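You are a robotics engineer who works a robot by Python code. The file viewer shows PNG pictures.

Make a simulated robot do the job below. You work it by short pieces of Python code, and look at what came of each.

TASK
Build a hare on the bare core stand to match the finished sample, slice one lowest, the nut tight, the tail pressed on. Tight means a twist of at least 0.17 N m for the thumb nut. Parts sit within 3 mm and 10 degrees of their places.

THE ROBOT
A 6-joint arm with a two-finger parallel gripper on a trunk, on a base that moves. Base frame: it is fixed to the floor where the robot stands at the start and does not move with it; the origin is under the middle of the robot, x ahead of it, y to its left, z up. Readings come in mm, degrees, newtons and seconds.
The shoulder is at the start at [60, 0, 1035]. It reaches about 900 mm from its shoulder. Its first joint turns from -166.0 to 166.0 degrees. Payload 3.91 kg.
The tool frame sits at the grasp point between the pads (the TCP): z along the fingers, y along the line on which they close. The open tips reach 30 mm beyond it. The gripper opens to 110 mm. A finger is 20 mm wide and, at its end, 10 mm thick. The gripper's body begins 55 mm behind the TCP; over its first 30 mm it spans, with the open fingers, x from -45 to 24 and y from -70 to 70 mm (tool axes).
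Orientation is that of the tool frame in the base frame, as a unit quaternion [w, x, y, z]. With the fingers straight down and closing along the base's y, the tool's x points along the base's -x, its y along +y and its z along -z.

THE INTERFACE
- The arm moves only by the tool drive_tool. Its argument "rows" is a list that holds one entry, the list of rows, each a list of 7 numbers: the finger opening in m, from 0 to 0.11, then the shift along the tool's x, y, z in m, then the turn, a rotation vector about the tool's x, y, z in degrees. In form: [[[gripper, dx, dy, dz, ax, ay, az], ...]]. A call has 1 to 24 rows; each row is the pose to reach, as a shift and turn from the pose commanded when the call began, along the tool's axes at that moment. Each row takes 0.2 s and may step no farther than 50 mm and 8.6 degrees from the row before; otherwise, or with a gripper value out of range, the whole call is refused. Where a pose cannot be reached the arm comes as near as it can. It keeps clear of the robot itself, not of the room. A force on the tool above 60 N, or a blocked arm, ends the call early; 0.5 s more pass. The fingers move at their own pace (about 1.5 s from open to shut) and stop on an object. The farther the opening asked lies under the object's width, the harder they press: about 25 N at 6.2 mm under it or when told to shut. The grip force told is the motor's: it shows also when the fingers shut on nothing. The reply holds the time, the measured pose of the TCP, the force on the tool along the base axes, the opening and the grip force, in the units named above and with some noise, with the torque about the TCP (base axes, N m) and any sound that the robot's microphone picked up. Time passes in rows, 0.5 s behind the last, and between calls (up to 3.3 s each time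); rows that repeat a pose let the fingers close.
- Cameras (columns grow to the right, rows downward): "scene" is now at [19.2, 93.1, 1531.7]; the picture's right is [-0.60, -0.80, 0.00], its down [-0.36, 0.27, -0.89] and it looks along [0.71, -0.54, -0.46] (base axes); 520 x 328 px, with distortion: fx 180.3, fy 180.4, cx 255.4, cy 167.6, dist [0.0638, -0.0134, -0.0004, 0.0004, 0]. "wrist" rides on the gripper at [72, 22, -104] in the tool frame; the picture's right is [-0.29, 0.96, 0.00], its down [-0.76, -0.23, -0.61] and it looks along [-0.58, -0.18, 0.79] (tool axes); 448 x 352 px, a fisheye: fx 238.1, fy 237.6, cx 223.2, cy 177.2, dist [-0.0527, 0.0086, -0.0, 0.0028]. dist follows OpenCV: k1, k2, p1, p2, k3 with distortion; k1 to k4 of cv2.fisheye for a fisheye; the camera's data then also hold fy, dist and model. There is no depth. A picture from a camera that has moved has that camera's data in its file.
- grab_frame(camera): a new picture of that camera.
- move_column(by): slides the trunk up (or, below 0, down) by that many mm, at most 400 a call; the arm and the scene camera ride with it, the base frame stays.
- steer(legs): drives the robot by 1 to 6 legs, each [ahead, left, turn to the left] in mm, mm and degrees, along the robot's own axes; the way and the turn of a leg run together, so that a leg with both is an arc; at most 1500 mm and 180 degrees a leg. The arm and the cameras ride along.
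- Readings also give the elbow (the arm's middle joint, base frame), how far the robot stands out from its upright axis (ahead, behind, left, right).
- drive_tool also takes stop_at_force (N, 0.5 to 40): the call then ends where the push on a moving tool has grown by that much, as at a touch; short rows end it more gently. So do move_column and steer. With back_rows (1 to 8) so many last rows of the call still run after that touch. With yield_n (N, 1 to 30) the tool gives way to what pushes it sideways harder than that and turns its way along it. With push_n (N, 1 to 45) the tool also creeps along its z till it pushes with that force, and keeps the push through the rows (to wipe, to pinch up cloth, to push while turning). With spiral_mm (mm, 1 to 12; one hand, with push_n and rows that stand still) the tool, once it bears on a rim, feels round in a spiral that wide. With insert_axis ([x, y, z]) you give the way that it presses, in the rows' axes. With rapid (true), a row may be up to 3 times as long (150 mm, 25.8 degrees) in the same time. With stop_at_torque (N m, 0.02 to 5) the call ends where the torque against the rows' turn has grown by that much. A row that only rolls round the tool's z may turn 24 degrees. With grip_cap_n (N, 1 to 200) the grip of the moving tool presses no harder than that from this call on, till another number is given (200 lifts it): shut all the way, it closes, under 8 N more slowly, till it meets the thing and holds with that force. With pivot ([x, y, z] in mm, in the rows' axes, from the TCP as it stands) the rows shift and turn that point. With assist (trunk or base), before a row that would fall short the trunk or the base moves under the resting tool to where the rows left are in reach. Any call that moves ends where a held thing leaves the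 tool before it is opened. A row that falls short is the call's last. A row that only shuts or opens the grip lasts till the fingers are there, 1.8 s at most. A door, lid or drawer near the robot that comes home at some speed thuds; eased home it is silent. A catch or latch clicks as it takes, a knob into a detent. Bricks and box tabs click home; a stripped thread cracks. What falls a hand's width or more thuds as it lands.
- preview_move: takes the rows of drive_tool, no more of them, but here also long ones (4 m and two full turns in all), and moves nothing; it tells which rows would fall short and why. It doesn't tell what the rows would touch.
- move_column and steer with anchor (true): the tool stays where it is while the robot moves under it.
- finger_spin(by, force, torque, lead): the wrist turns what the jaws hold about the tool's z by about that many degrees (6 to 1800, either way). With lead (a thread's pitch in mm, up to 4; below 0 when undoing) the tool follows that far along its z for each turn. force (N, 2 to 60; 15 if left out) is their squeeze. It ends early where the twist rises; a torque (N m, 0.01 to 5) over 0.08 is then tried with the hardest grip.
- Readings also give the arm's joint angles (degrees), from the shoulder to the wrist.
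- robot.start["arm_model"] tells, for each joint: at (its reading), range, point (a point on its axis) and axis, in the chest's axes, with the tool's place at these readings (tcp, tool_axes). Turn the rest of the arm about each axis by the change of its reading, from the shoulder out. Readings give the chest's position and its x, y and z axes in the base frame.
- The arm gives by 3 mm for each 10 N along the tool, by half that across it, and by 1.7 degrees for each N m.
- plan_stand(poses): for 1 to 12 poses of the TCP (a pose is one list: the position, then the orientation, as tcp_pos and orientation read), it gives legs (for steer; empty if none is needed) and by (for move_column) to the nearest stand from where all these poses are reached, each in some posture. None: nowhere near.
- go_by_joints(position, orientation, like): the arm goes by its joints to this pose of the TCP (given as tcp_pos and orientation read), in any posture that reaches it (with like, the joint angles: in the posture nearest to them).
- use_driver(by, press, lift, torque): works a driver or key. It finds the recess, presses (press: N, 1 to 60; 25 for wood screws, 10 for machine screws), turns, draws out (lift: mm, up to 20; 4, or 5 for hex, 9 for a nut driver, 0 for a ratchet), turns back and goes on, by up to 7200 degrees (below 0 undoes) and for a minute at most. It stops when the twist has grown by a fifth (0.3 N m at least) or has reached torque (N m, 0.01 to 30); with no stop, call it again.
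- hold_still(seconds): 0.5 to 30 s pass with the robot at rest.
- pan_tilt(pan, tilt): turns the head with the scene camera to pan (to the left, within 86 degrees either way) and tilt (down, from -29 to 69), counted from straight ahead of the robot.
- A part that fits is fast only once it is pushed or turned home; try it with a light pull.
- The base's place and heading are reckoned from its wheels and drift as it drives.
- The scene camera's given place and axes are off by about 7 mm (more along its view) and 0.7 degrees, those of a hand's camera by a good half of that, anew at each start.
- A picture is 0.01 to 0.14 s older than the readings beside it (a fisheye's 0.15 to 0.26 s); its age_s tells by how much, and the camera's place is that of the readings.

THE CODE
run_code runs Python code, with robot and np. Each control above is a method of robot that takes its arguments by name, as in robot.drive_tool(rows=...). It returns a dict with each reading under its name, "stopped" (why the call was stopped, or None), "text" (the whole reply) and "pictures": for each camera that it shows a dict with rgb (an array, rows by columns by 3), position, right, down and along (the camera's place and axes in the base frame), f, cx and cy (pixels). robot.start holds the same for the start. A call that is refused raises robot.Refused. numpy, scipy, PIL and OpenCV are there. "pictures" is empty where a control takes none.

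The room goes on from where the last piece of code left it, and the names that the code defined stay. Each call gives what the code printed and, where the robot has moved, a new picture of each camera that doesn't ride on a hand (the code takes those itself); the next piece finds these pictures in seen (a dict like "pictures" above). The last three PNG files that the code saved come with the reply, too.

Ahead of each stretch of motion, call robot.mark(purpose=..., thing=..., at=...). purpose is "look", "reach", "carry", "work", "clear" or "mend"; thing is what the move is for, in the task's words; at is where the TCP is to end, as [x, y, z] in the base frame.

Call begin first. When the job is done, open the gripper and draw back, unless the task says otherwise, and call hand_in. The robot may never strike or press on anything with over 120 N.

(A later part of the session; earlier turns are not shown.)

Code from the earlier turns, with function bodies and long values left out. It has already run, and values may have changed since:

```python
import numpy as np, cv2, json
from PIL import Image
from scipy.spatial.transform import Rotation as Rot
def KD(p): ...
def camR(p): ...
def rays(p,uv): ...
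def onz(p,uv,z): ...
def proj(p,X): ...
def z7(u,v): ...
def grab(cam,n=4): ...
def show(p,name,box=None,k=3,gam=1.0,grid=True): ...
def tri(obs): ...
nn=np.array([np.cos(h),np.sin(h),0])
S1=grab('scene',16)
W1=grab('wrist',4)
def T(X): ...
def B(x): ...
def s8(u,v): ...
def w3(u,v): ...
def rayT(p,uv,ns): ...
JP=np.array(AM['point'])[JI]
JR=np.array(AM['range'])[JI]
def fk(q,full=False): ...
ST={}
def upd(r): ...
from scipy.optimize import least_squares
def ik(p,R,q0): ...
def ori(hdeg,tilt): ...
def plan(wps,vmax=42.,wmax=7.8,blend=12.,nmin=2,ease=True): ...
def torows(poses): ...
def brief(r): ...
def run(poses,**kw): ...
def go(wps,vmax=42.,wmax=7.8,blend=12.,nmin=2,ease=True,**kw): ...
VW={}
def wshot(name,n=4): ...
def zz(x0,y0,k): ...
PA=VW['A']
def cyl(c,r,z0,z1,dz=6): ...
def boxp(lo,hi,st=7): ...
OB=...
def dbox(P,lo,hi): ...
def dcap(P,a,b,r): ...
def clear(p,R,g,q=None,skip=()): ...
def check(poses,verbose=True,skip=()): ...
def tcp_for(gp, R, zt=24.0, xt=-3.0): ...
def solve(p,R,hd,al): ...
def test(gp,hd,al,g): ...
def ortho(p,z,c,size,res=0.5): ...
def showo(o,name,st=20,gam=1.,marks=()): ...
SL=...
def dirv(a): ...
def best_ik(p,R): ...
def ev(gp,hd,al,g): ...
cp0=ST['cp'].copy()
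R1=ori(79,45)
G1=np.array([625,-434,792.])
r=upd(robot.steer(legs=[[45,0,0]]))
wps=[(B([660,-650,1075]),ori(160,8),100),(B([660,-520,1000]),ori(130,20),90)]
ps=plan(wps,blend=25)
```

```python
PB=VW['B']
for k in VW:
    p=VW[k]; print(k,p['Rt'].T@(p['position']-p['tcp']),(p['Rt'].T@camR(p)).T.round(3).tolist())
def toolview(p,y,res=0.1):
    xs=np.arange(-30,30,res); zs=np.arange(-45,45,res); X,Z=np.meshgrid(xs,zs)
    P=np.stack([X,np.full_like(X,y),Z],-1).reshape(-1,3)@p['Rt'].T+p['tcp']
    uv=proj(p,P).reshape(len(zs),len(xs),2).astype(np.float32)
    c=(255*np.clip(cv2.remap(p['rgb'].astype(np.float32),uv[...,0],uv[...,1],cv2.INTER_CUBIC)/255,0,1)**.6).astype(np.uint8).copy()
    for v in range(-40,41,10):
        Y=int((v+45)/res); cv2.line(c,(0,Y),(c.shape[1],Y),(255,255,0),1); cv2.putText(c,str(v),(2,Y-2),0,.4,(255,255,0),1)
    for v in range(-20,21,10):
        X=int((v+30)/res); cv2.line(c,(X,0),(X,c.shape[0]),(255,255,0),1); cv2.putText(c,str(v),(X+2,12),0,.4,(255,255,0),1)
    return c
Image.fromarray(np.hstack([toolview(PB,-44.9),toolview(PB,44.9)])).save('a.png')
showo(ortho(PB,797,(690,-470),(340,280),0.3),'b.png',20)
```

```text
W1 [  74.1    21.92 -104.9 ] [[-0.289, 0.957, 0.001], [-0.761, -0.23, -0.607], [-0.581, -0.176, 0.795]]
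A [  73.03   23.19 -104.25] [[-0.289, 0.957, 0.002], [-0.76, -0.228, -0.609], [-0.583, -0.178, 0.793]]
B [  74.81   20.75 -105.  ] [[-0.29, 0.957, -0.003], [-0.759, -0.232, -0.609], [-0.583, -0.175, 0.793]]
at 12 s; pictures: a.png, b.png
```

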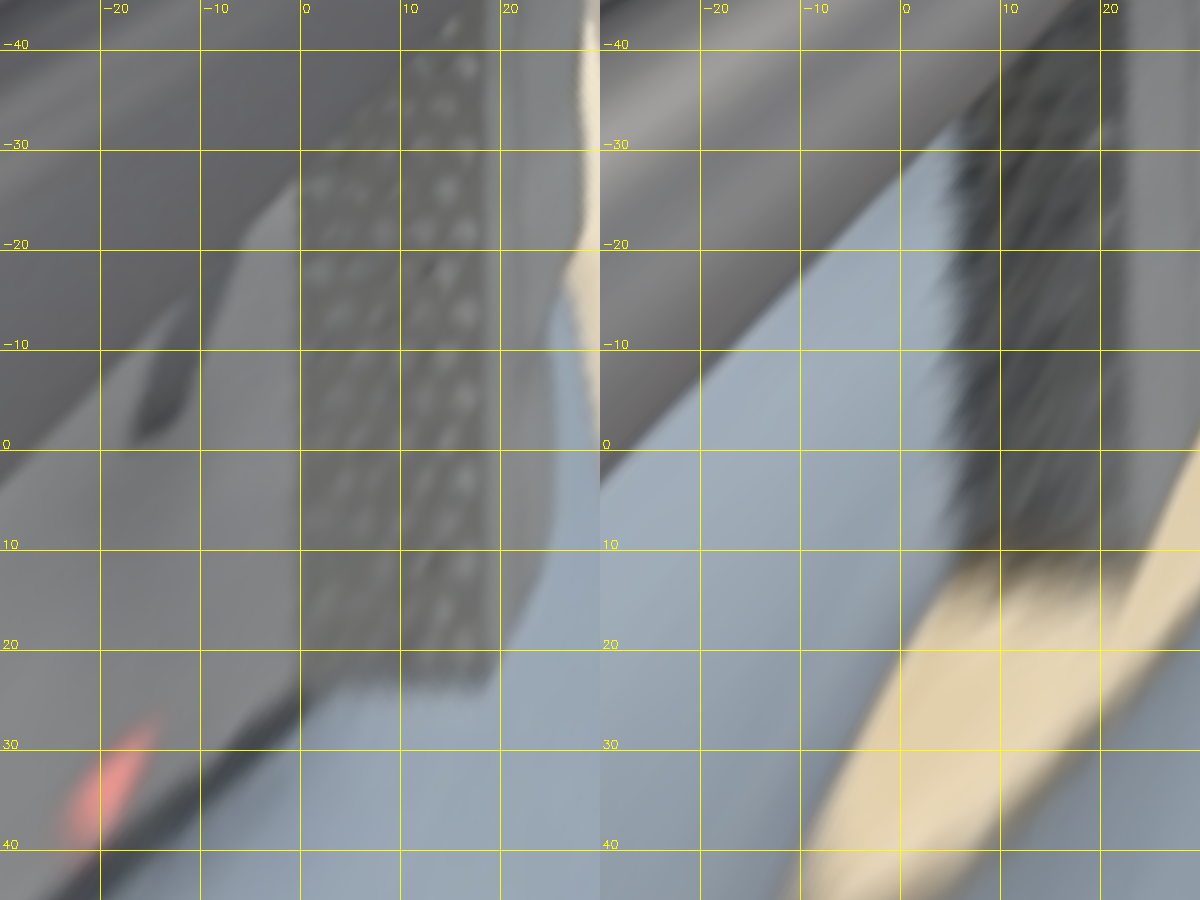

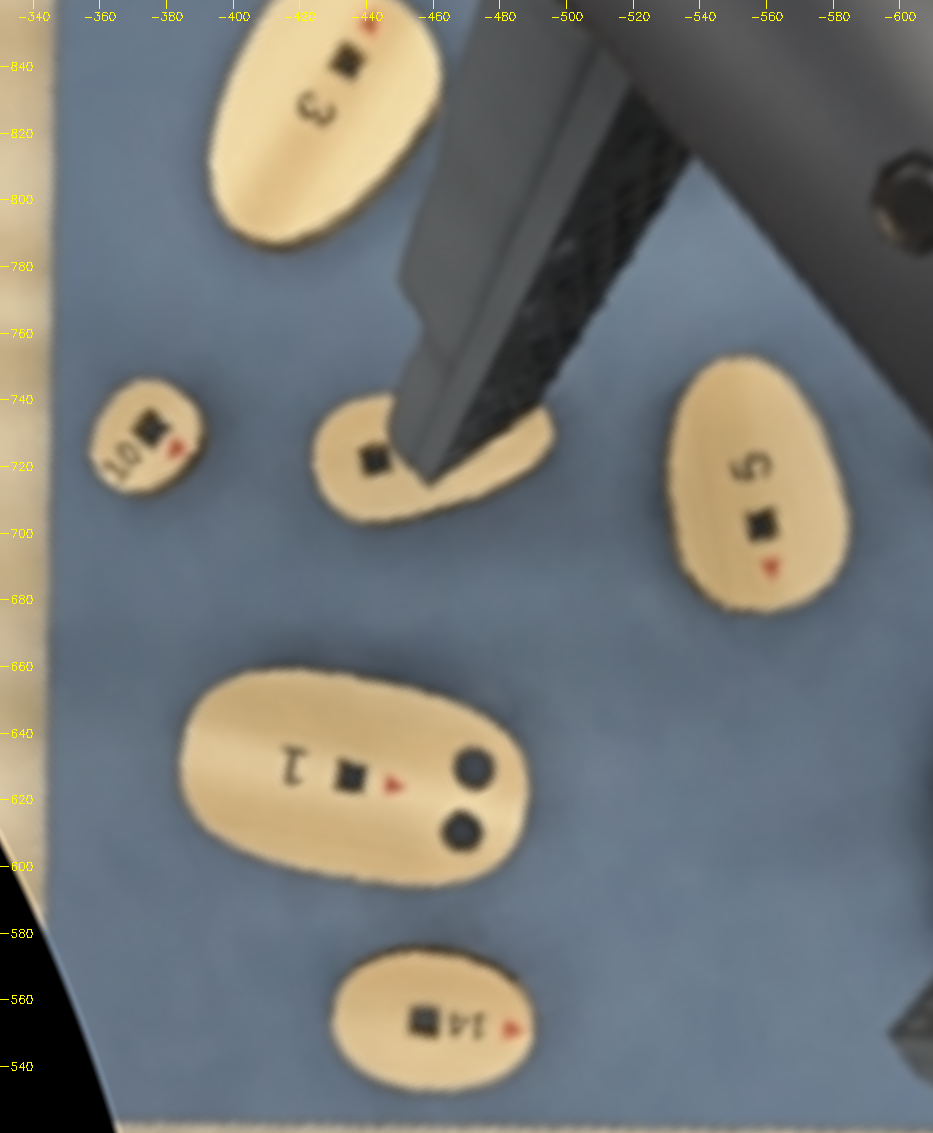

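```python
ZM=787.
def grip_pose(nl,hd,al,ztip):
    """TCP for pads whose contact patch is centred at nl, lowest pad corner at height ztip"""
    R=ori(hd,al); t=np.radians(al)
    xs,zs=np.meshgrid(np.linspace(-10,10,41),np.linspace(0,30,61))
    hh=xs*np.cos(t)+zs*np.sin(t); vv=xs*np.sin(t)-zs*np.cos(t); m=vv<vv.min()+9
    return B(np.array([nl[0],nl[1],ztip-vv.min()])-dirv(hd)*hh[m].mean()),R
p1,R1=grip_pose((627.3,-433.5),78,45,ZM+50)
ps=plan([(B([640,-470,930]),ori(92,39),82),(p1,R1,78)],blend=20); check(ps)
if min(v[0] for v in ST['mn'].values())>20:
    run(ps); p=wshot('C',6); show(p,'a.png',(0,0,448,260),3)
    r=robot.grab_frame(camera='wrist'); print(r.keys())
    print(p['Rt'].T@(p['position']-p['tcp']))
    print([robot.grab_frame(camera='wrist')['pictures']['wrist']['position'] for i in range(4)])
    showo(ortho(p,797,(640,-430),(220,180),0.2),'b.png',10)
```

```text
rows 10 ok True q end [-25.32  40.23 117.36 101.03  35.88  31.89] max step [ 1.77  3.63  4.03 16.77  5.19 11.4 ] clear {'rod': (34, 'wrist')}
t 15.1 T [ 626.05 -446.51  864.7 ] F [ 0.2  0.7 -0.3] M [-0.03 -0.01  0.02] open 78.0 grip 0.1 stop None chestz 1035.1 ["joints allow a turn about the tool's z of: [140.0, -200.0]"]
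dict_keys(['stopped', 'text', 'taken', 'pictures'])
[  74.92   20.39 -105.26]
[array([793.7, -67.6, 992. ]), array([793.7, -67.6, 992. ]), array([793.7, -67.6, 992. ]), array([793.7, -67.6, 992. ])]
at 15 s; pictures: scene, a.png, b.png
```

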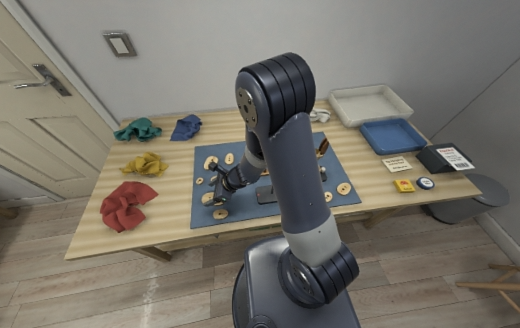

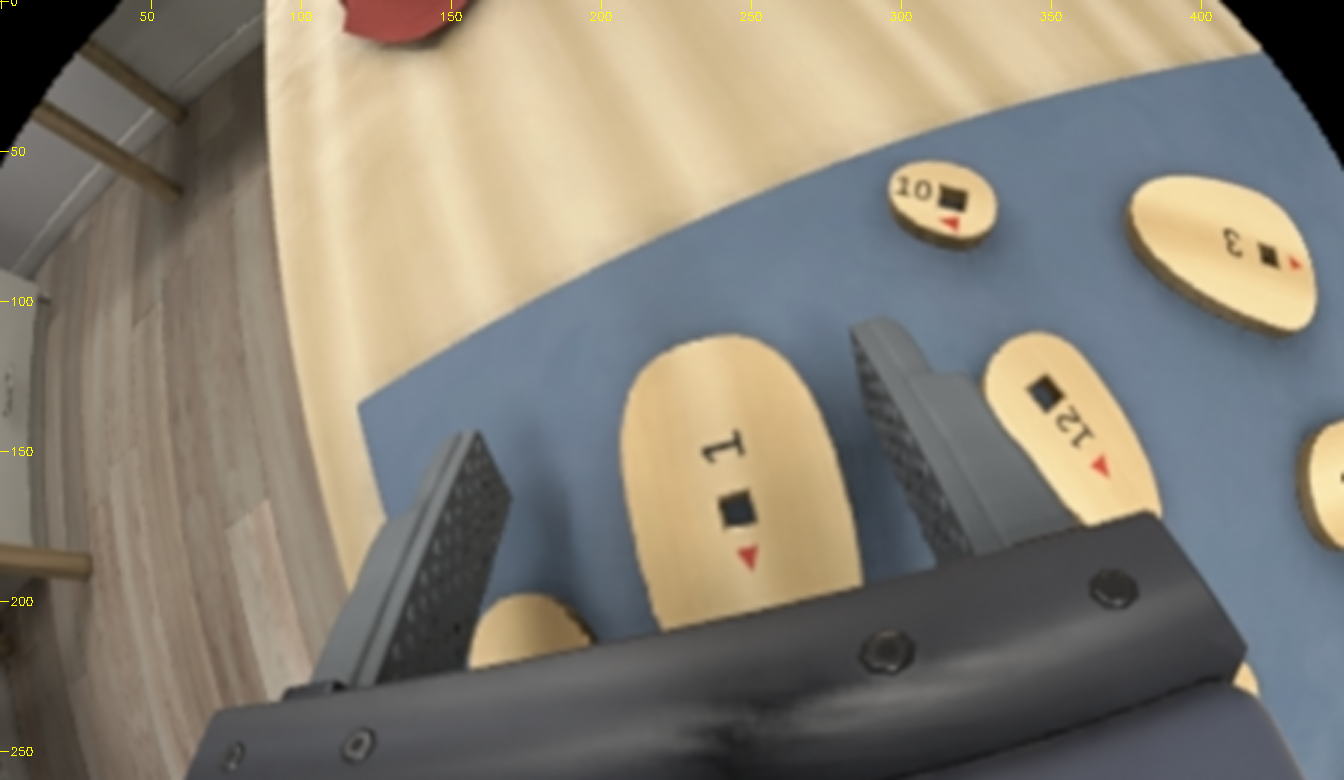

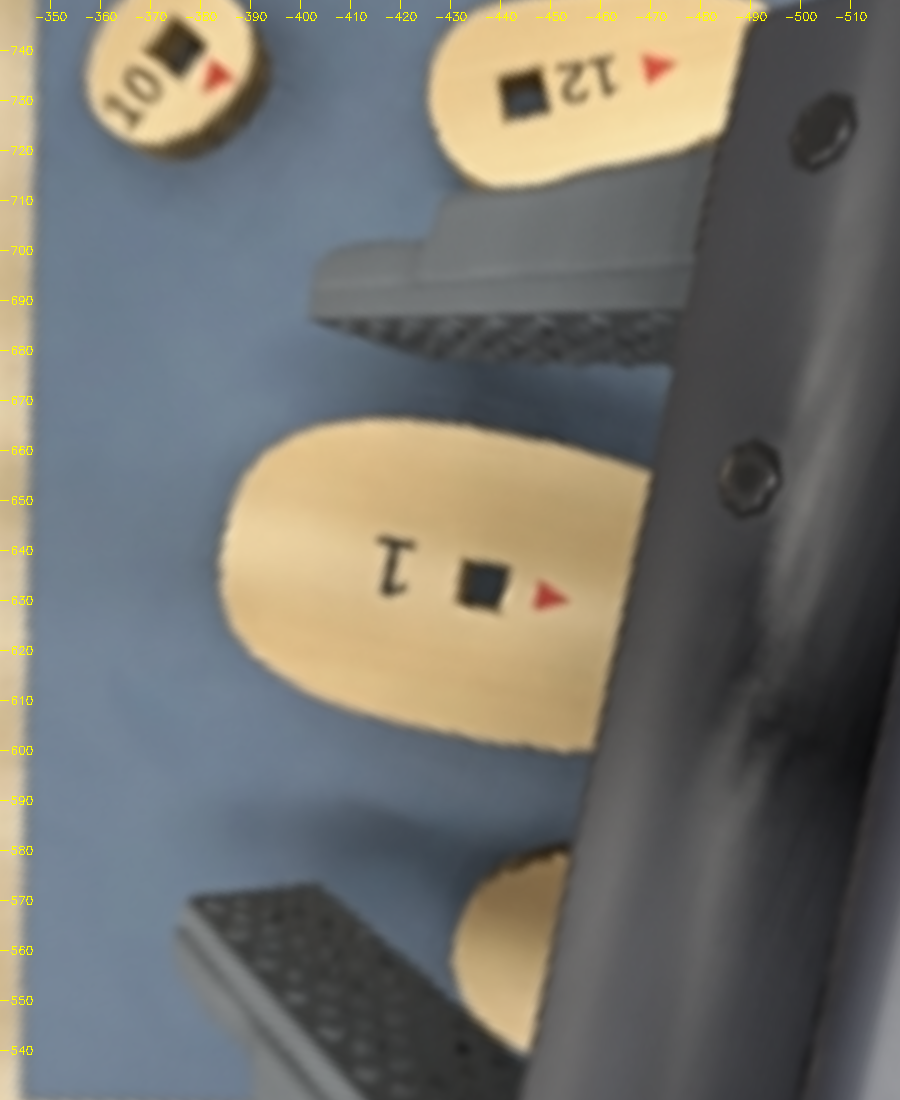

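```python
print(T(p1))
r=robot.hold_still(seconds=0.5); upd(r); brief(r); print(r['orientation'])
p=wshot('C',6); print(p['position'],p['Rt'].T@(p['position']-p['tcp']))
from scipy import ndimage as ndi
def blob(p,c,z,kind='hole',rad=13,res=0.2,dbg=None):
    im,n_,l_=ortho(p,z,c,(2*rad,2*rad),res); N,L=np.meshgrid(n_,l_,indexing='ij')
    if kind=='hole':
        f=im[...,0]; hi=np.percentile(f,70); lo=np.percentile(f,2)
        w=np.clip((hi-f)/(hi-lo),0,1); m=ndi.binary_opening(w>.55,iterations=int(1.4/res))
    else:
        f=(im[...,0]-im[...,1])/(im[...,0]+20); lo=np.median(f); hi=f.max(); w=np.clip((f-lo)/(hi-lo),0,1); m=w>.5
    lab,k=ndi.label(m)
    if k==0: return None
    cs=np.array(ndi.center_of_mass(m,lab,range(1,k+1))); ar=ndi.sum(m,lab,range(1,k+1))
    d=np.hypot(cs[:,0]-len(n_)/2,cs[:,1]-len(l_)/2)*res
    i=np.argmin(d+ (ar*res*res<(20 if kind=='hole' else 4))*50)+1
    mm=ndi.binary_dilation(lab==i,iterations=int(1.2/res)); ww=np.clip((w-.35)/.3,0,1)*mm
    X=np.array([(ww*N).sum()/ww.sum(),(ww*L).sum()/ww.sum(),z])
    if dbg is not None: dbg.append(cv2.resize(showo((im,n_,l_),None,1000,marks=[X[:2]]),(130,130)))
    return X,proj(p,B(X))[0],ww.sum()*res*res
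OBS=[]  # (view, feature, uv)
def add(v,items,z=797):
    dbg=[]
    for nm,c in items.items():
        zz_=c[2] if len(c)>2 else z
        o=blob(VW[v],c[:2],zz_,'red' if nm[0]=='a' else 'hole',dbg=dbg)
        if o is None: print('none',nm); continue
        OBS[:]=[x for x in OBS if not(x[0]==v and x[1]==nm)]; OBS.append((v,nm,o[1])); cv2.putText(dbg[-1],v+' '+nm,(2,12),0,.45,(0,0,255),1)
    return dbg
def sheet(d,name,w=10):
    d=d+[np.zeros_like(d[0])]*(-len(d)%w); Image.fromarray(np.vstack([np.hstack(d[i:i+w]) for i in range(0,len(d),w)])).save(name)
d=add('W1',dict(h6=(574,-991),a6=(567,-981),h9=(555,-915),a9=(548,-924),h15=(562,-842),a15=(562,-832),h5=(699,-557),aP=(604,-623,806)))
d+=add('A',dict(h6=(574,-991),a6=(567,-981),h9=(555,-915),a9=(548,-924),h15=(562,-842),a15=(562,-832),h5=(700,-557),a5=(687,-559),aP=(605,-622,806),h1=(625,-434),a1=(623,-447),l1=(627,-471),l2=(608,-467),h3=(836,-434),a3=(848,-441),h12=(719,-442),a12=(724,-467),h14=(552,-456),a14=(550,-481),h2=(804,-722),a2=(814,-731),h4=(813,-819),a4=(802,-812),h7=(885,-932),a7=(891,-921),h13=(822,-516),aS=(672,-799,806)))
d+=add('B',dict(h1=(627,-435),a1=(624,-448),l1=(629,-472),l2=(610,-468),h5=(703,-558),a5=(690,-561),h3=(842,-434),a3=(853,-441),h12=(722,-442),h10=(731,-375),a10=(725,-383),h14=(553,-457),a14=(551,-483),aP=(606,-622,806)))
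d+=add('C',dict(h1=(633,-436),a1=(630,-450),h12=(731,-445),a12=(736,-471),h10=(741,-375),a10=(734,-383),h3=(855,-436),a3=(866,-443)))
sheet(d,'a.png')
```

```text
[ 624.36 -447.33  865.28]
t 15.6 T [ 626.05 -446.51  864.7 ] F [ 0.51  1.21 -1.1 ] M [ 0.01  0.03 -0.01] open 78.0 grip 0.0 stop None chestz 1035.1 ['mean force: [0.34, 0.16, 0.09]']
[-0.315, 0.531, 0.755, 0.222]
[793.7 -67.6 992. ] [  74.92   20.39 -105.26]
at 16 s; pictures: scene, a.png
```

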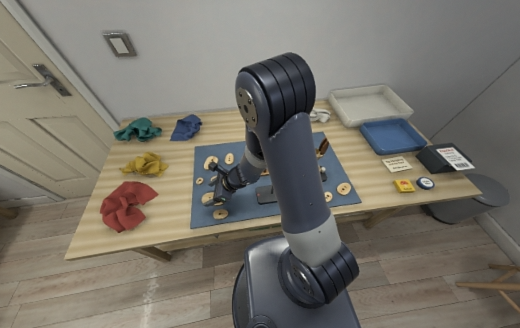

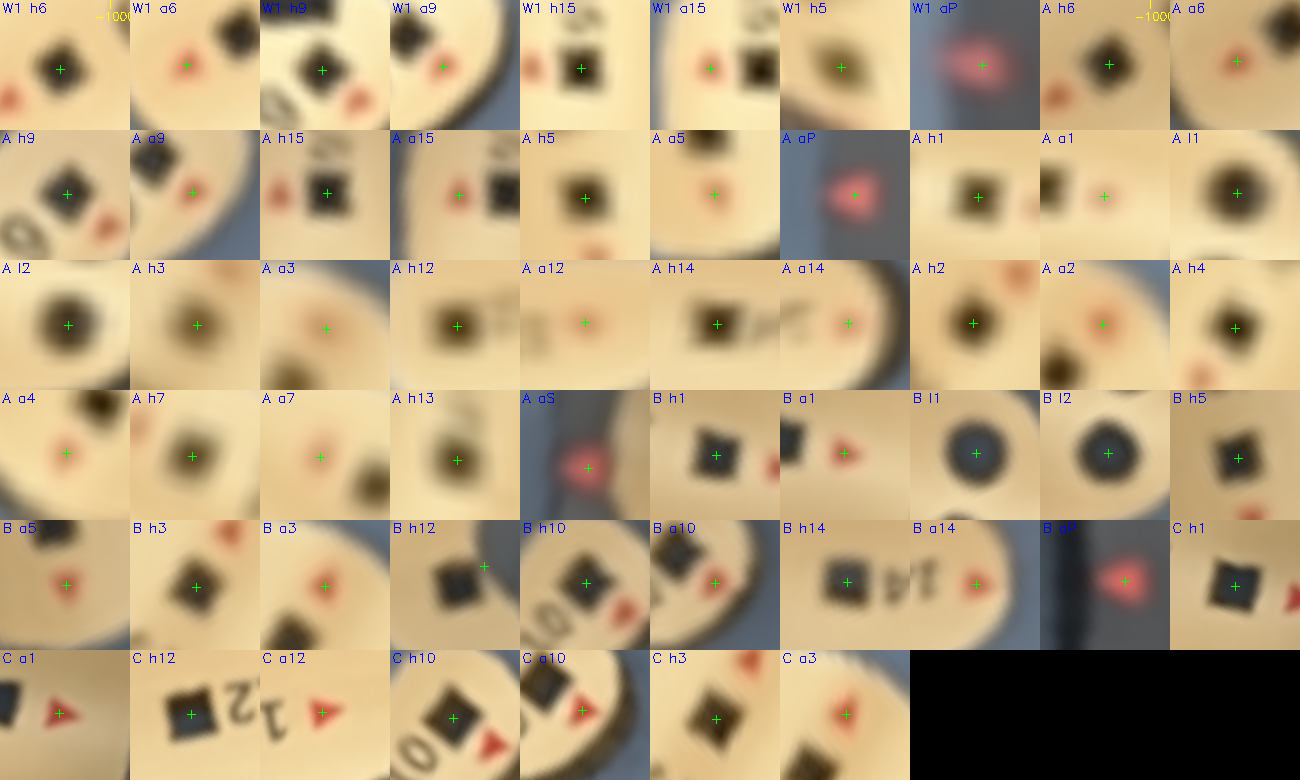

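```python
OBS[:]=[x for x in OBS if (x[0],x[1]) not in(('B','h12'),('W1','h5'),('W1','aP'))]
OLD={'W1','A'}
RC0=np.stack([[-0.289,0.957,0],[-0.76,-0.229,-0.609],[-0.583,-0.176,0.794]],1); u_,_,v_=np.linalg.svd(RC0); RC0=u_@v_
def cam_from(p,he,mode,intr=(0,0,0),dv=None):
    if mode=='cam': R=camR(p); o=p['position']
    else: R=p['Rt']@RC0; o=p['tcp']+p['Rt']@np.array([74.,22,-105])
    o=o+R@he[:3]; R=R@Rot.from_rotvec(np.radians(he[3:6])).as_matrix()
    if dv is not None: o=o+dv[:3]; R=Rot.from_rotvec(np.radians(dv[3:6])).as_matrix()@R
    q=dict(p); q.update(position=o,right=R[:,0],down=R[:,1],along=R[:,2],f=p['f']*(1+intr[0]/100),fy=p['fy']*(1+intr[0]/100),cx=p['cx']+intr[1],cy=p['cy']+intr[2]); return q
FZ={'aP':'free','aS':'free'}
def BA(mode,use_intr=False,sv=(0.3,0.06),verbose=True,views=None):
    obs=[o for o in OBS if views is None or o[0] in views]
    cnt={}
    for v,f,uv in obs: cnt[f]=cnt.get(f,0)+1
    obs=[o for o in obs if cnt[o[1]]>1]; Fs=sorted({o[1] for o in obs}); Vs=sorted({o[0] for o in obs})
    X0=[]
    for f in Fs:
        oo=[o for o in obs if o[1]==f]
        X0.append(T(tri([(VW[o[0]],o[2]) for o in oo])[0]) if f in FZ else T(onz(VW[oo[-1][0]],[oo[-1][2]],797)[0]))
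    X0=np.array(X0); free=np.array([f in FZ for f in Fs])
    byv={v:([Fs.index(o[1]) for o in obs if o[0]==v],np.array([o[2] for o in obs if o[0]==v])) for v in Vs}
    def un(x): return x[:6],x[6:9],x[9:12],x[12:15],x[15:15+6*len(Vs)].reshape(-1,6),x[15+6*len(Vs):].reshape(-1,3)
    def res(x,det=False):
        he,intr,bs,pl,dv,dX=un(x); X=X0+dX; out=[]; dd={}
        for i,v in enumerate(Vs):
            idx,uv=byv[v]; Y=X[idx].copy()
            if v in OLD: Y[:,:2]=Y[:,:2]+bs[:2]+np.radians(bs[2])*np.c_[-(Y[:,1]+712),Y[:,0]-248]
            e=proj(cam_from(VW[v],he,mode,intr,dv[i]),B(Y))-uv; out.append(e.ravel()/.2); dd[v]=e
        if det: return dd
        zp=797+pl[0]+pl[1]*(X[:,0]-700)/1000+pl[2]*(X[:,1]+700)/1000
        out+=[(X[:,2]-zp)[~free]/.1,pl[1:]/1.0,he[:3]/4,he[3:]/.5,intr/(np.array([1,2,2]) if use_intr else 1e-3),bs/np.array([2,2,.3]),(dv/np.r_[[sv[0]]*3,[sv[1]]*3]).ravel()]
        return np.concatenate(out)
    o=least_squares(res,np.zeros(15+6*len(Vs)+3*len(Fs)),loss='soft_l1',f_scale=2)
    he,intr,bs,pl,dv,dX=un(o.x); sd=np.sqrt(np.diag(np.linalg.pinv(o.jac.T@o.jac)))
    if verbose:
        print(mode,'cost %.1f'%o.cost,'he',he,'sd',sd[:6],'intr',intr,'base',bs,'plane',pl,sd[12])
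        dd=res(o.x,True)
        for i,v in enumerate(Vs): print('  ',v,len(dd[v]),'rms %.2f'%np.sqrt((dd[v]**2).mean()),dv[i])
    return dict(he=he,intr=intr,X=dict(zip(Fs,X0+dX)),dv=dict(zip(Vs,dv)),mode=mode,z=797+pl[0],bs=bs)
for mode in('cam','tcp'):
    for ui in(False,True): C=BA(mode,ui); print(C['X']['h1'],C['X']['aP'])
```

```text
cam cost 14.7 he [ 1.68  4.32  4.08 -0.29 -0.18  0.33] sd [2.02 1.31 3.02 0.18 0.12 0.14] intr [-0.  0.  0.] base [3.17 1.96 0.14] plane [3.36 0.1  0.61] 3.081175787653599
   A 19 rms 0.09 [-0.04 -0.32  0.14 -0.03  0.01 -0.01]
   B 13 rms 0.08 [-0.02 -0.03 -0.12 -0.01  0.01 -0.06]
   C 8 rms 0.06 [ 0.05  0.1  -0.16  0.   -0.01  0.07]
   W1 6 rms 0.08 [ 0.01  0.23  0.14  0.08 -0.01  0.01]
[ 631.34 -442.18  800.51] [ 610.21 -629.63  808.94]
cam cost 11.9 he [-0.16  4.97  2.43 -0.31  0.11  0.34] sd [2.06 1.37 2.95 0.29 0.32 0.14] intr [-0.65  1.63 -0.05] base [2.6  1.05 0.21] plane [6.45 0.11 0.16] 3.25199303750678
   A 19 rms 0.09 [-0.02 -0.16  0.01 -0.02  0.01  0.  ]
   B 13 rms 0.07 [ 0.05 -0.   -0.05 -0.   -0.   -0.05]
   C 8 rms 0.06 [-0.02  0.05 -0.08  0.    0.    0.06]
   W1 6 rms 0.09 [-0.01  0.11  0.11  0.05  0.   -0.  ]
[ 629.33 -442.48  803.48] [ 608.19 -630.63  811.99]
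tcp cost 8.0 he [-2.61  5.8   0.3  -0.31 -0.06  0.15] sd [1.89 1.28 2.78 0.18 0.12 0.13] intr [0. 0. 0.] base [ 0.81  1.54 -0.01] plane [7.72 0.02 0.06] 2.8220501311949366
   A 19 rms 0.08 [ 0.01 -0.09 -0.06 -0.03 -0.    0.01]
   B 13 rms 0.06 [ 0.05  0.06  0.02  0.02 -0.02 -0.03]
   C 8 rms 0.05 [-0.06 -0.02 -0.02 -0.    0.01  0.02]
   W1 6 rms 0.08 [-0.01  0.05  0.06  0.02  0.   -0.  ]
[ 629.04 -443.86  804.73] [ 608.91 -631.65  812.76]
tcp cost 7.9 he [-2.51  5.91  0.48 -0.28  0.01  0.16] sd [2.06 1.36 2.9  0.29 0.31 0.14] intr [0.09 0.23 0.03] base [ 0.81  1.58 -0.02] plane [7.34 0.03 0.09] 3.2096380076575723
   A 19 rms 0.08 [ 0.01 -0.1  -0.05 -0.03 -0.    0.01]
   B 13 rms 0.06 [ 0.05  0.05  0.02  0.02 -0.01 -0.03]
   C 8 rms 0.05 [-0.05 -0.01 -0.03 -0.    0.01  0.02]
   W1 6 rms 0.08 [-0.01  0.06  0.06  0.02  0.    0.  ]
[ 629.18 -443.83  804.36] [ 609.08 -631.51  812.39]
at 16 s; pictures: none, as the robot has not moved
```

```python
ims=[]
for v in 'ABC':
    a=VW[v]['rgb']; row=[]
    for box in((120,135,180,180),(270,95,330,140)):
        show(VW[v],'t.png',box,10,0.8); row.append(np.array(Image.open('t.png')))
    ims.append(np.hstack(row))
Image.fromarray(np.vstack(ims)).save('a.png')
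import os; os.remove('t.png')
```

```text
at 16 s; pictures: a.png
```

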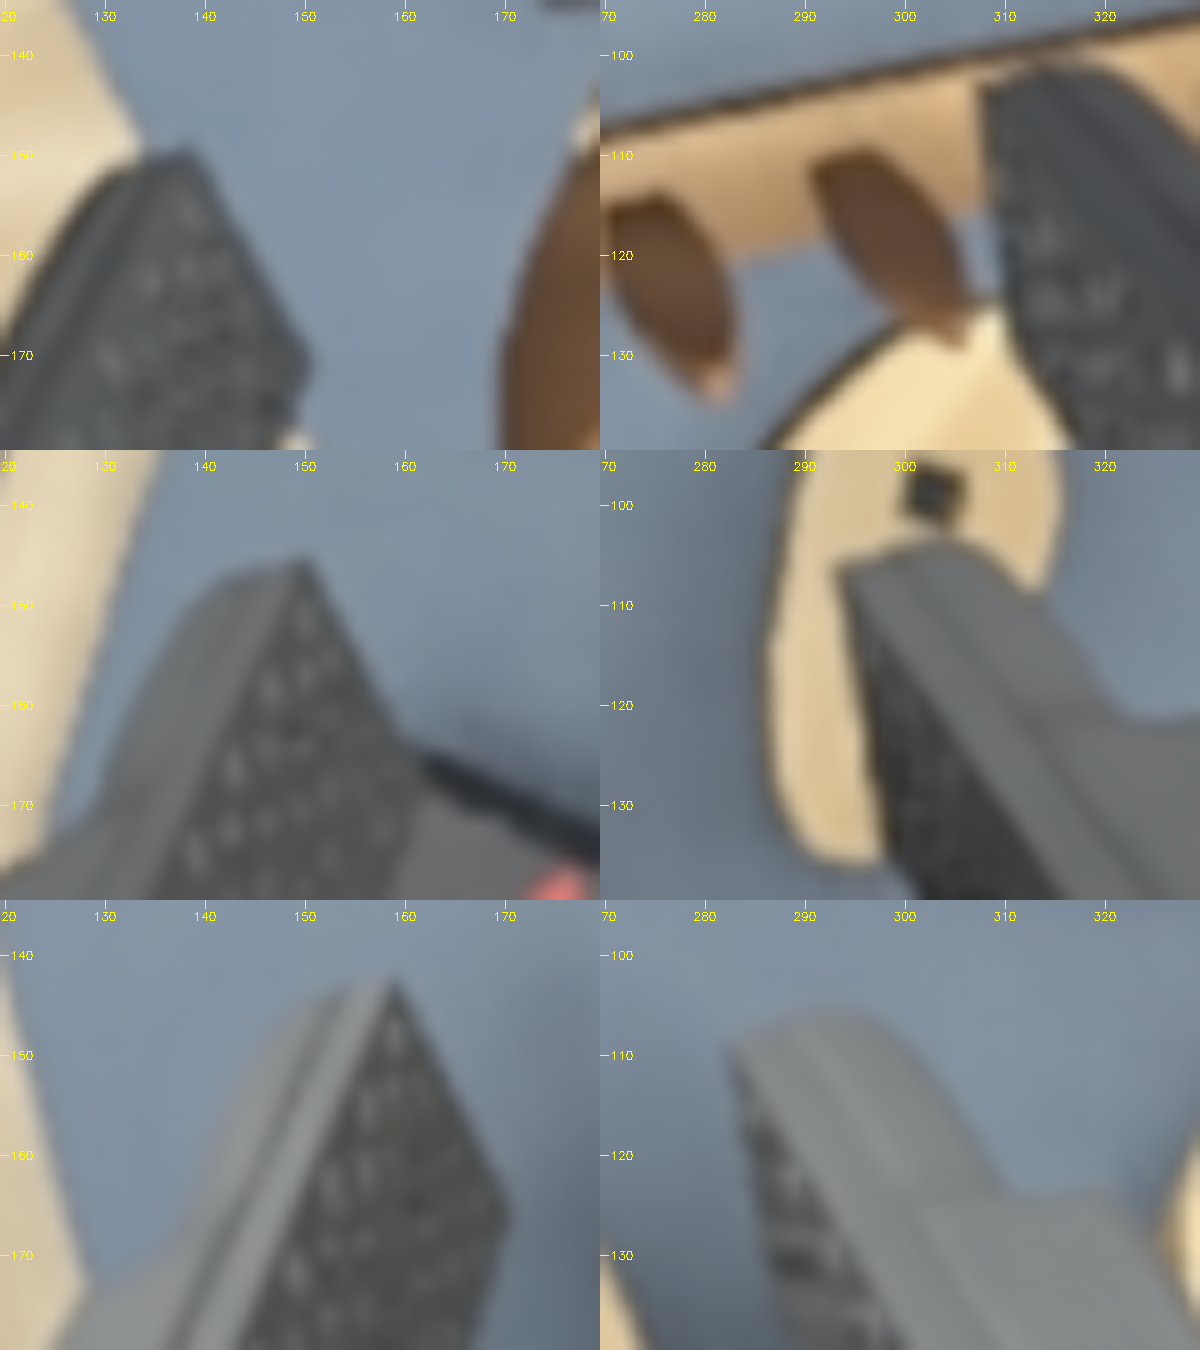

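```python
C=BA('tcp',False,verbose=False)
def cal(p): return cam_from(p,C['he'],'tcp',C['intr'])
def toolcam():
    return cal(dict(VW['C'],tcp=np.zeros(3),Rt=np.eye(3)))
tc=toolcam(); print(tc['position'])
cor={'A':[(138.75,149.15),(151.05,171.05),(306.85,102.85)],'B':[(150.45,145.15),(162.3,168.5),(292.75,106.05)],'C':[(159.25,142.35),(171.05,166.05),(281.95,108.85)]}
for z in (30,25):
  for v in cor: print(z,v,onz(tc,cor[v],z)[:,:2].round(1).tolist())
```

```text
[  70.17   18.12 -108.3 ]
30 A [[9.1, -63.0], [-11.2, -62.9], [9.4, 55.3]]
30 B [[9.2, -53.1], [-11.7, -53.4], [9.2, 45.6]]
30 C [[9.1, -46.0], [-11.7, -46.1], [9.0, 38.2]]
25 A [[11.3, -60.0], [-8.2, -60.0], [11.6, 54.0]]
25 B [[11.4, -50.5], [-8.7, -50.8], [11.4, 44.6]]
25 C [[11.3, -43.7], [-8.7, -43.8], [11.2, 37.5]]
at 16 s; pictures: none, as the robot has not moved
```

```python
EXTRA=[]
def finger_res(he,intr):
    tc=cam_from(dict(VW['C'],tcp=np.zeros(3),Rt=np.eye(3)),he,'tcp',intr); out=[]
    for v in cor:
        X=onz(tc,cor[v],27); out+=[(X[0,1]+X[2,1])/2/0.7,(X[0,0]+X[1,0])/2/3.]
    return np.array(out)
EXTRA.append(lambda he,intr,zp,X:finger_res(he,intr))
def BA(mode='tcp',use_intr=False,sv=(0.25,0.06),verbose=True,views=None):
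    obs=[o for o in OBS if views is None or o[0] in views]
    cnt={}
    for v,f,uv in obs: cnt[f]=cnt.get(f,0)+1
    obs=[o for o in obs if cnt[o[1]]>1]; Fs=sorted({o[1] for o in obs}); Vs=sorted({o[0] for o in obs})
    X0=[]
    for f in Fs:
        oo=[o for o in obs if o[1]==f]
        X0.append(T(tri([(cal(VW[o[0]]),o[2]) for o in oo])[0]) if f in FZ else T(onz(cal(VW[oo[-1][0]]),[oo[-1][2]],C['z'])[0]))
    X0=np.array(X0); free=np.array([f in FZ for f in Fs]); z0=C['z']
    byv={v:([Fs.index(o[1]) for o in obs if o[0]==v],np.array([o[2] for o in obs if o[0]==v])) for v in Vs}
    def un(x): return x[:6],x[6:9],x[9:12],x[12:15],x[15:15+6*len(Vs)].reshape(-1,6),x[15+6*len(Vs):].reshape(-1,3)
    def res(x,det=False):
        he,intr,bs,pl,dv,dX=un(x); X=X0+dX; out=[]; dd={}
        for i,v in enumerate(Vs):
            idx,uv=byv[v]; Y=X[idx].copy()
            if v in OLD: Y[:,:2]=Y[:,:2]+bs[:2]+np.radians(bs[2])*np.c_[-(Y[:,1]+712),Y[:,0]-248]
            e=proj(cam_from(VW[v],he,mode,intr,dv[i]),B(Y))-uv; out.append(e.ravel()/.15); dd[v]=e
        if det: return dd
        zp=z0+pl[0]+pl[1]*(X[:,0]-700)/1000+pl[2]*(X[:,1]+700)/1000
        out+=[(X[:,2]-zp)[~free]/.1,pl[1:]/1.0,he[:3]/4,he[3:]/.5,intr/(np.array([1,2,2]) if use_intr else 1e-3),bs/np.array([2,2,.3]),(dv/np.r_[[sv[0]]*3,[sv[1]]*3]).ravel()]
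        out+=[np.atleast_1d(e(he,intr,z0+pl[0],dict(zip(Fs,X)))) for e in EXTRA]
        return np.concatenate(out)
    x0=np.zeros(15+6*len(Vs)+3*len(Fs)); x0[:6]=C['he']
    o=least_squares(res,x0,loss='soft_l1',f_scale=2,max_nfev=15)
    he,intr,bs,pl,dv,dX=un(o.x); sd=np.sqrt(np.diag(np.linalg.pinv(o.jac.T@o.jac)))
    if verbose:
        print(mode,'cost %.1f'%o.cost,'he',he,'sd',sd[:6],'intr',intr,'base',bs,'plane',z0+pl[0],pl[1:],sd[12])
        dd=res(o.x,True)
        for i,v in enumerate(Vs): print('  ',v,len(dd[v]),'rms %.2f'%np.sqrt((dd[v]**2).mean()),dv[i])
    return dict(he=he,intr=intr,X=dict(zip(Fs,X0+dX)),dv=dict(zip(Vs,dv)),mode=mode,z=z0+pl[0],bs=bs)
C=BA(); print(toolcam()['position'],{k:C['X'][k] for k in('h1','l1','l2','a1','aP','h14')})
def outline(p,c,z,rad=62,res=0.25):
    im,n_,l_=ortho(p,z,c,(2*rad,2*rad),res); f=im[...,0]-im[...,2]*.6
    lab,k=ndi.label(ndi.binary_fill_holes(f>(np.percentile(f,92)+np.percentile(f,25))/2))
    m=(lab==lab[len(n_)//2,len(l_)//2]).astype(np.uint8)
    ct=max(cv2.findContours(m,cv2.RETR_EXTERNAL,cv2.CHAIN_APPROX_NONE)[0],key=len)[:,0]
    return np.c_[n_[ct[:,1]],l_[ct[:,0]]],(im,n_,l_)
def profile(ol,hole,fr,ss=range(-30,31,5)):
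    d=ol-np.array(hole[:2]); a=d@dirv(fr)[:2]; b=d@dirv(fr+90)[:2]
    print('len',a.min().round(1),a.max().round(1),'width',b.min().round(1),b.max().round(1))
    print([(s_,round(float(b[abs(a-s_)<.6].max()-b[abs(a-s_)<.6].min()),1),round(float(b[abs(a-s_)<.6].max()+b[abs(a-s_)<.6].min())/2,1)) for s_ in ss if (abs(a-s_)<.6).sum()>1])
X=C['X']; dd=(X['l1']+X['l2'])/2-X['h1']; fr1=np.degrees(np.arctan2(dd[1],dd[0]))%360; print(fr1,np.linalg.norm(dd),np.linalg.norm(X['l1']-X['l2']))
ol,o=outline(cal(VW['B']),X['h1'][:2],C['z']); profile(ol,X['h1'],fr1); showo(o,'a.png',marks=[ol])
```

```text
tcp cost 13.8 he [ 0.46  4.31  4.46 -0.35 -0.06  0.14] sd [0.55 0.75 1.37 0.15 0.1  0.12] intr [ 0. -0.  0.] base [0.48 2.79 0.02] plane 800.3782712364522 [-0.02 -0.15] 1.3938343881541762
   A 19 rms 0.08 [ 0.02 -0.04 -0.14 -0.05  0.    0.02]
   B 13 rms 0.06 [ 0.11  0.06  0.06  0.03 -0.04 -0.04]
   C 8 rms 0.05 [-0.12 -0.03  0.03 -0.    0.02  0.03]
   W1 6 rms 0.08 [-0.01  0.    0.04  0.01  0.   -0.  ]
[  67.99   20.67 -104.08] {'h1': array([ 631.71, -443.01,  800.33]), 'l1': array([ 634.16, -479.27,  800.34]), 'l2': array([ 615.33, -475.71,  800.34]), 'a1': array([ 629.39, -455.2 ,  800.36]), 'aP': array([ 611.57, -630.66,  808.33]), 'h14': array([ 559.82, -464.7 ,  800.33])}
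258.5825041219209 35.171230601294724 19.167897899261142
len -50.0 52.5 width -29.9 28.6
[(-30, 52.1, -0.7), (-25, 54.6, -0.8), (-20, 56.4, -0.6), (-15, 57.2, -0.8), (-10, 58.1, -0.8), (-5, 58.1, -0.6), (0, 58.2, -0.8), (5, 57.9, -0.5), (10, 58.1, -0.6), (15, 57.1, -0.4), (20, 56.4, -0.5), (25, 55.0, -0.4), (30, 53.1, -0.5)]
at 16 s; pictures: a.png
```

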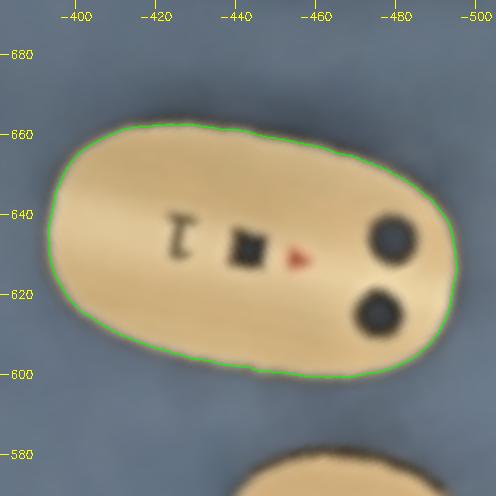

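```python
hd=fr1-180
pa,R1=grip_pose(X['h1'],hd,45,800.)
ps=plan([(pa+[0,0,18],R1,74),(pa,R1,74)],vmax=12,ease=False,blend=6)
ps+=[(pa-[0,0,i],R1,74) for i in range(1,16)]
check(ps)
r=run(ps,stop_at_force=3)
def tipz(): 
    return min((ST['p']+ST['R']@np.array([x,y,30]))[2] for x in(-10,10) for y in(-ST['g']/2,ST['g']/2))
print('tipz',tipz())
p=wshot('D',6); show(p,'a.png',(60,0,448,260),3)
```

```text
rows 19 ok True q end [-23.22  50.17 115.51 108.48  38.78  19.32] max step [1.05 1.86 0.42 1.9  0.63 2.42] clear {'rod': (18, 'wrist'), 'table': (22, 'body')}
t 20.6 T [ 628.62 -456.29  818.1 ] F [1.56 0.45 0.  ] M [-0.01  0.03  0.  ] open 74.0 grip 0.0 stop stopped in row 19: the force on the tool changed by as much as was asked; the commanded pose now lies on the row's line, as far along as the tool got chestz 1035.1 ["joints allow a turn about the tool's z of: [150.0, -190.0]", "stopped in row 19: the force on the tool changed by as much as was asked; the commanded pose now lies on the row's line, as far along as the tool got"]
tipz 789.7524264959271
at 21 s; pictures: scene, a.png
```

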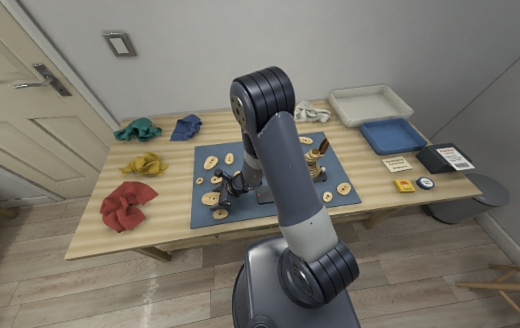

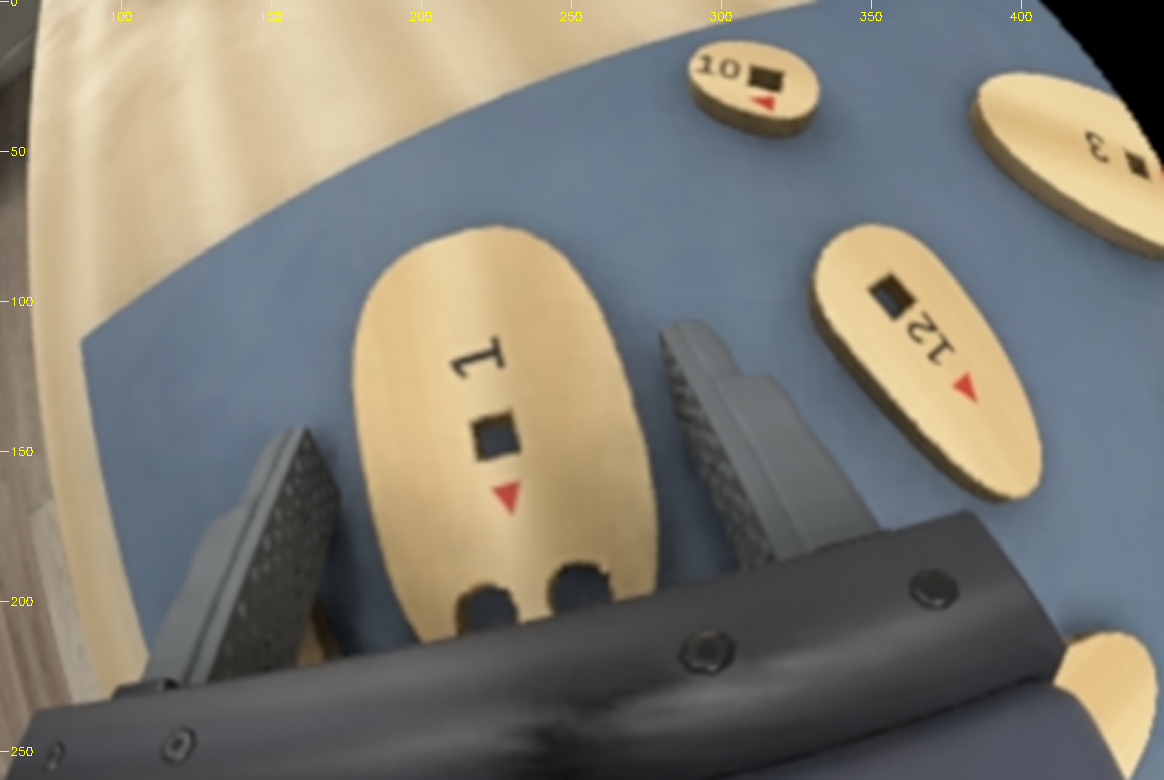

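```python
def addc(v,names=None,items=None,rad=13):
    dbg=[]; items=dict(items or {})
    for nm in names or []: items[nm]=C['X'][nm]
    pc=cal(VW[v])
    for nm,c in items.items():
        z=c[2] if len(c)>2 else C['z']
        o=blob(pc,c[:2],z,'red' if nm[0]=='a' else 'hole',rad=rad,dbg=dbg)
        if o is None: print('none',nm); continue
        OBS[:]=[x for x in OBS if not(x[0]==v and x[1]==nm)]; OBS.append((v,nm,o[1])); cv2.putText(dbg[-1],v+' '+nm,(2,12),0,.45,(0,0,255),1)
    return dbg
sheet(addc('D',['h1','a1','h12','a12','h10','a10','h3']),'a.png')
C=BA(); print(toolcam()['position'],{k:C['X'][k] for k in('h1','h10','h12')})
pc=cal(VW['D']); ol,o=outline(pc,C['X']['h10'][:2],C['z'],28); 
im=Image.fromarray(np.clip(pc['rgb'],0,255).astype(np.uint8)).crop((280,5,345,55)).resize((1040,800),Image.BICUBIC); im=np.array(im)
for dz,col in((0,(0,255,0)),(8,(255,0,0)),(10,(255,255,0)),(12,(0,255,255))):
    uv=(proj(pc,B(np.c_[ol,np.full(len(ol),C['z']-dz)]))-[280,5]+.5)*16-.5
    for u in uv[::6]: cv2.circle(im,(int(u[0]),int(u[1])),1,col,-1)
Image.fromarray(im).save('b.png')
show(VW['D'],'c.png',(140,95,330,215),7,.8)
```

```text
tcp cost 18.0 he [ 0.65  4.75  4.62 -0.27 -0.09  0.12] sd [0.54 0.68 1.32 0.13 0.1  0.12] intr [0. 0. 0.] base [0.26 2.25 0.01] plane 800.9289860231889 [-0.2  -0.01] 1.2990566664030363
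   A 19 rms 0.08 [ 0.02 -0.07 -0.14 -0.06 -0.    0.01]
   B 13 rms 0.07 [ 0.09  0.05  0.04  0.02 -0.03 -0.06]
   C 8 rms 0.06 [-0.21  0.04  0.22  0.02  0.03 -0.01]
   D 7 rms 0.06 [ 0.1  -0.06 -0.2  -0.01 -0.02  0.06]
   W1 6 rms 0.08 [-0.01  0.04  0.08  0.03  0.   -0.  ]
[  67.51   20.72 -104.23] {'h1': array([ 631.74, -443.08,  800.93]), 'h10': array([ 733.54, -384.59,  800.9 ]), 'h12': array([ 724.99, -450.55,  800.91])}
at 21 s; pictures: a.png, b.png, c.png
```

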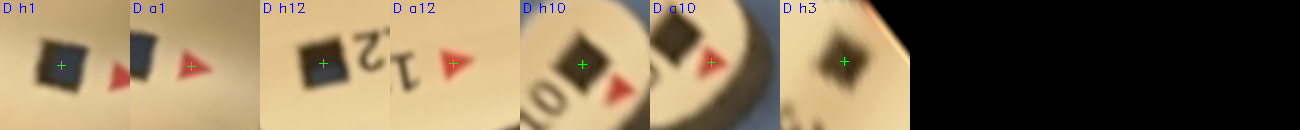

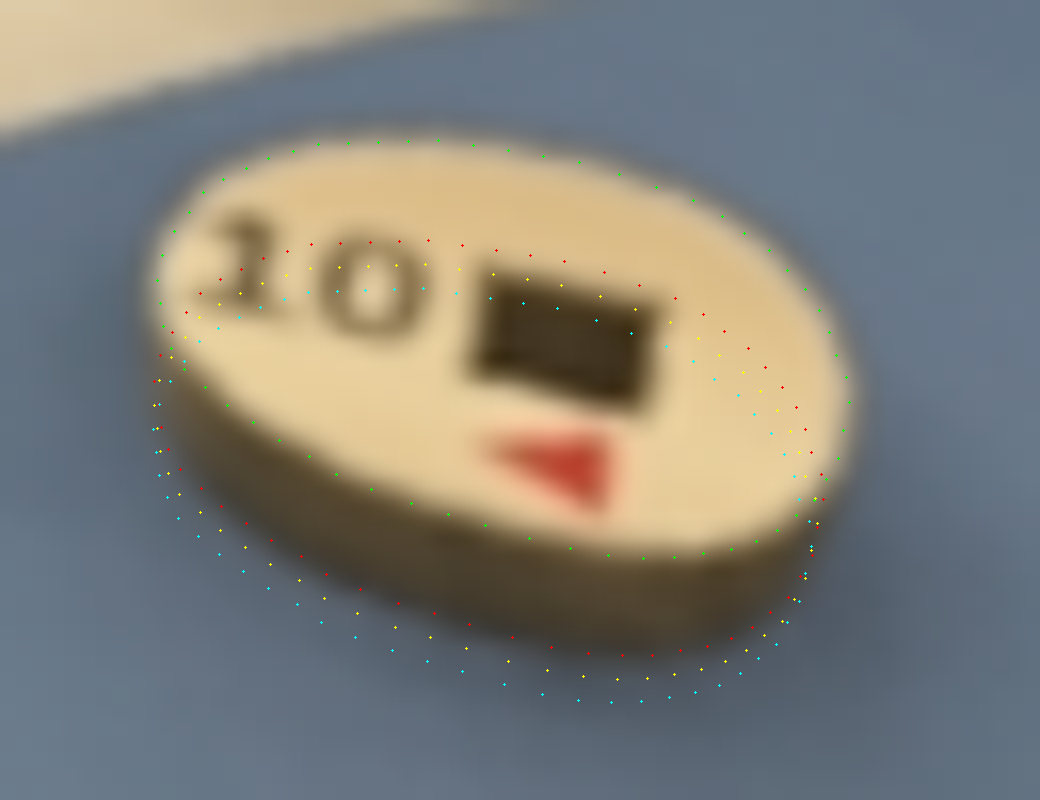

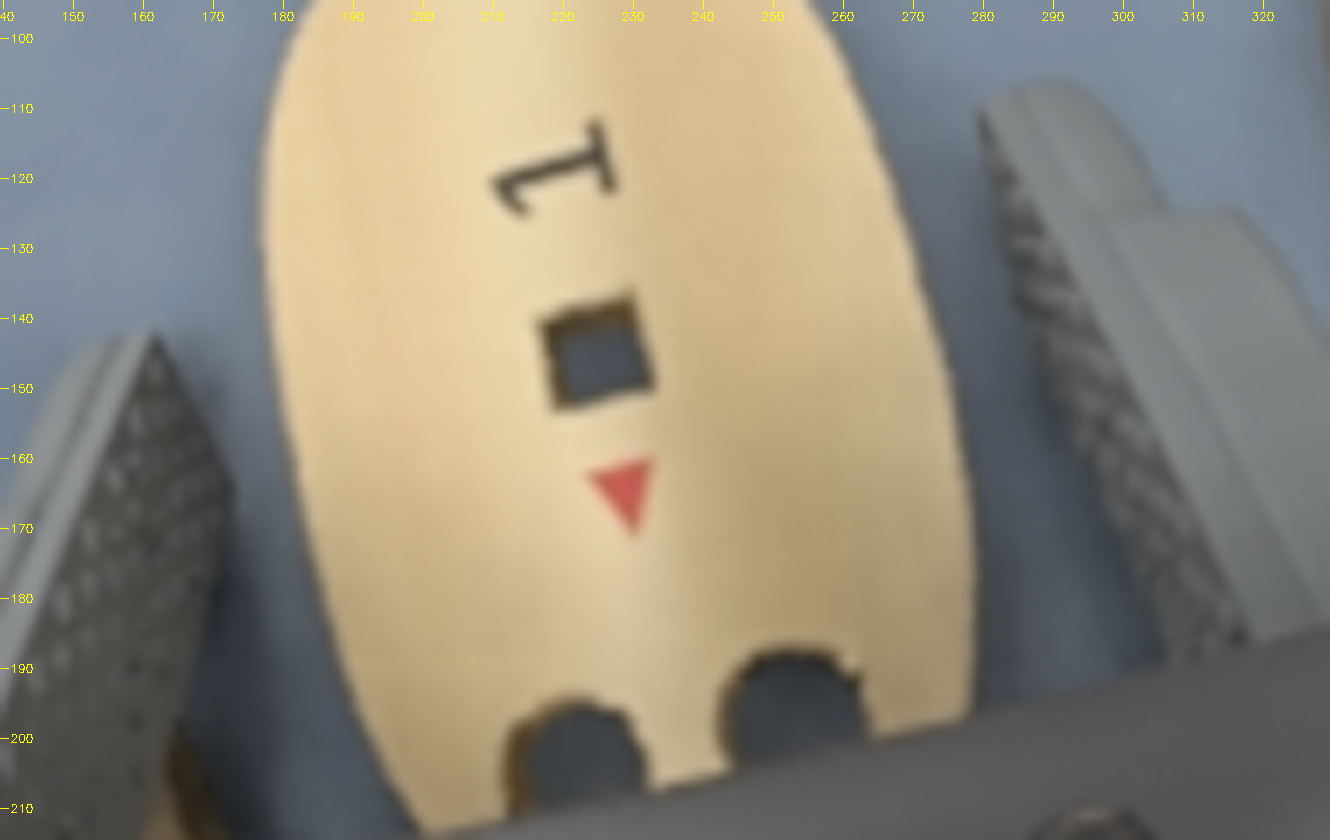

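```python
robot.mark(purpose='reach',thing='slice one',at=ST['p'].tolist())
pg=ST['p']+[0,0,0.7]; Rg=ST['R'].copy()
r=run([(pg,Rg,68),(pg,Rg,48),(pg,Rg,48)])
p=wshot('G1',6); pc=cal(p); print(tipz())
o=ortho(pc,C['z'],C['X']['h1'][:2],(100,130),0.15); showo(o,'a.png',10,marks=[C['X']['h1'][:2]])
print(blob(pc,C['X']['h1'][:2],C['z']),blob(pc,C['X']['a1'][:2],C['z'],'red'))
pA=cal(VW['A']); bs=C['bs']
def unshift(X):  # coordinates seen from the first stand -> present coordinates
    X=np.array(X,float).copy(); X[...,0]-=C['bs'][0]-np.radians(C['bs'][2])*(X[...,1]+712); X[...,1]-=C['bs'][1]+np.radians(C['bs'][2])*(X[...,0]-248); return X
show(VW['B'],'b.png',(140,160,210,230),12,.7)
```

```text
t 21.9 T [ 628.84 -456.31  818.6 ] F [0.16 0.26 0.1 ] M [ 0.03 -0.02 -0.01] open 56.6 grip 21.7 stop None chestz 1035.1 ['mean force: [-0.07, -0.4, 0.01]', "joints allow a turn about the tool's z of: [150.0, -190.0]"]
790.25364870297
(array([ 631.51, -442.92,  800.93]), array([224.26, 145.6 ]), np.float32(78.72325)) (array([ 628.94, -455.1 ,  800.93]), array([228.43, 165.04]), np.float32(16.511847))
at 22 s; pictures: scene, a.png, b.png
```

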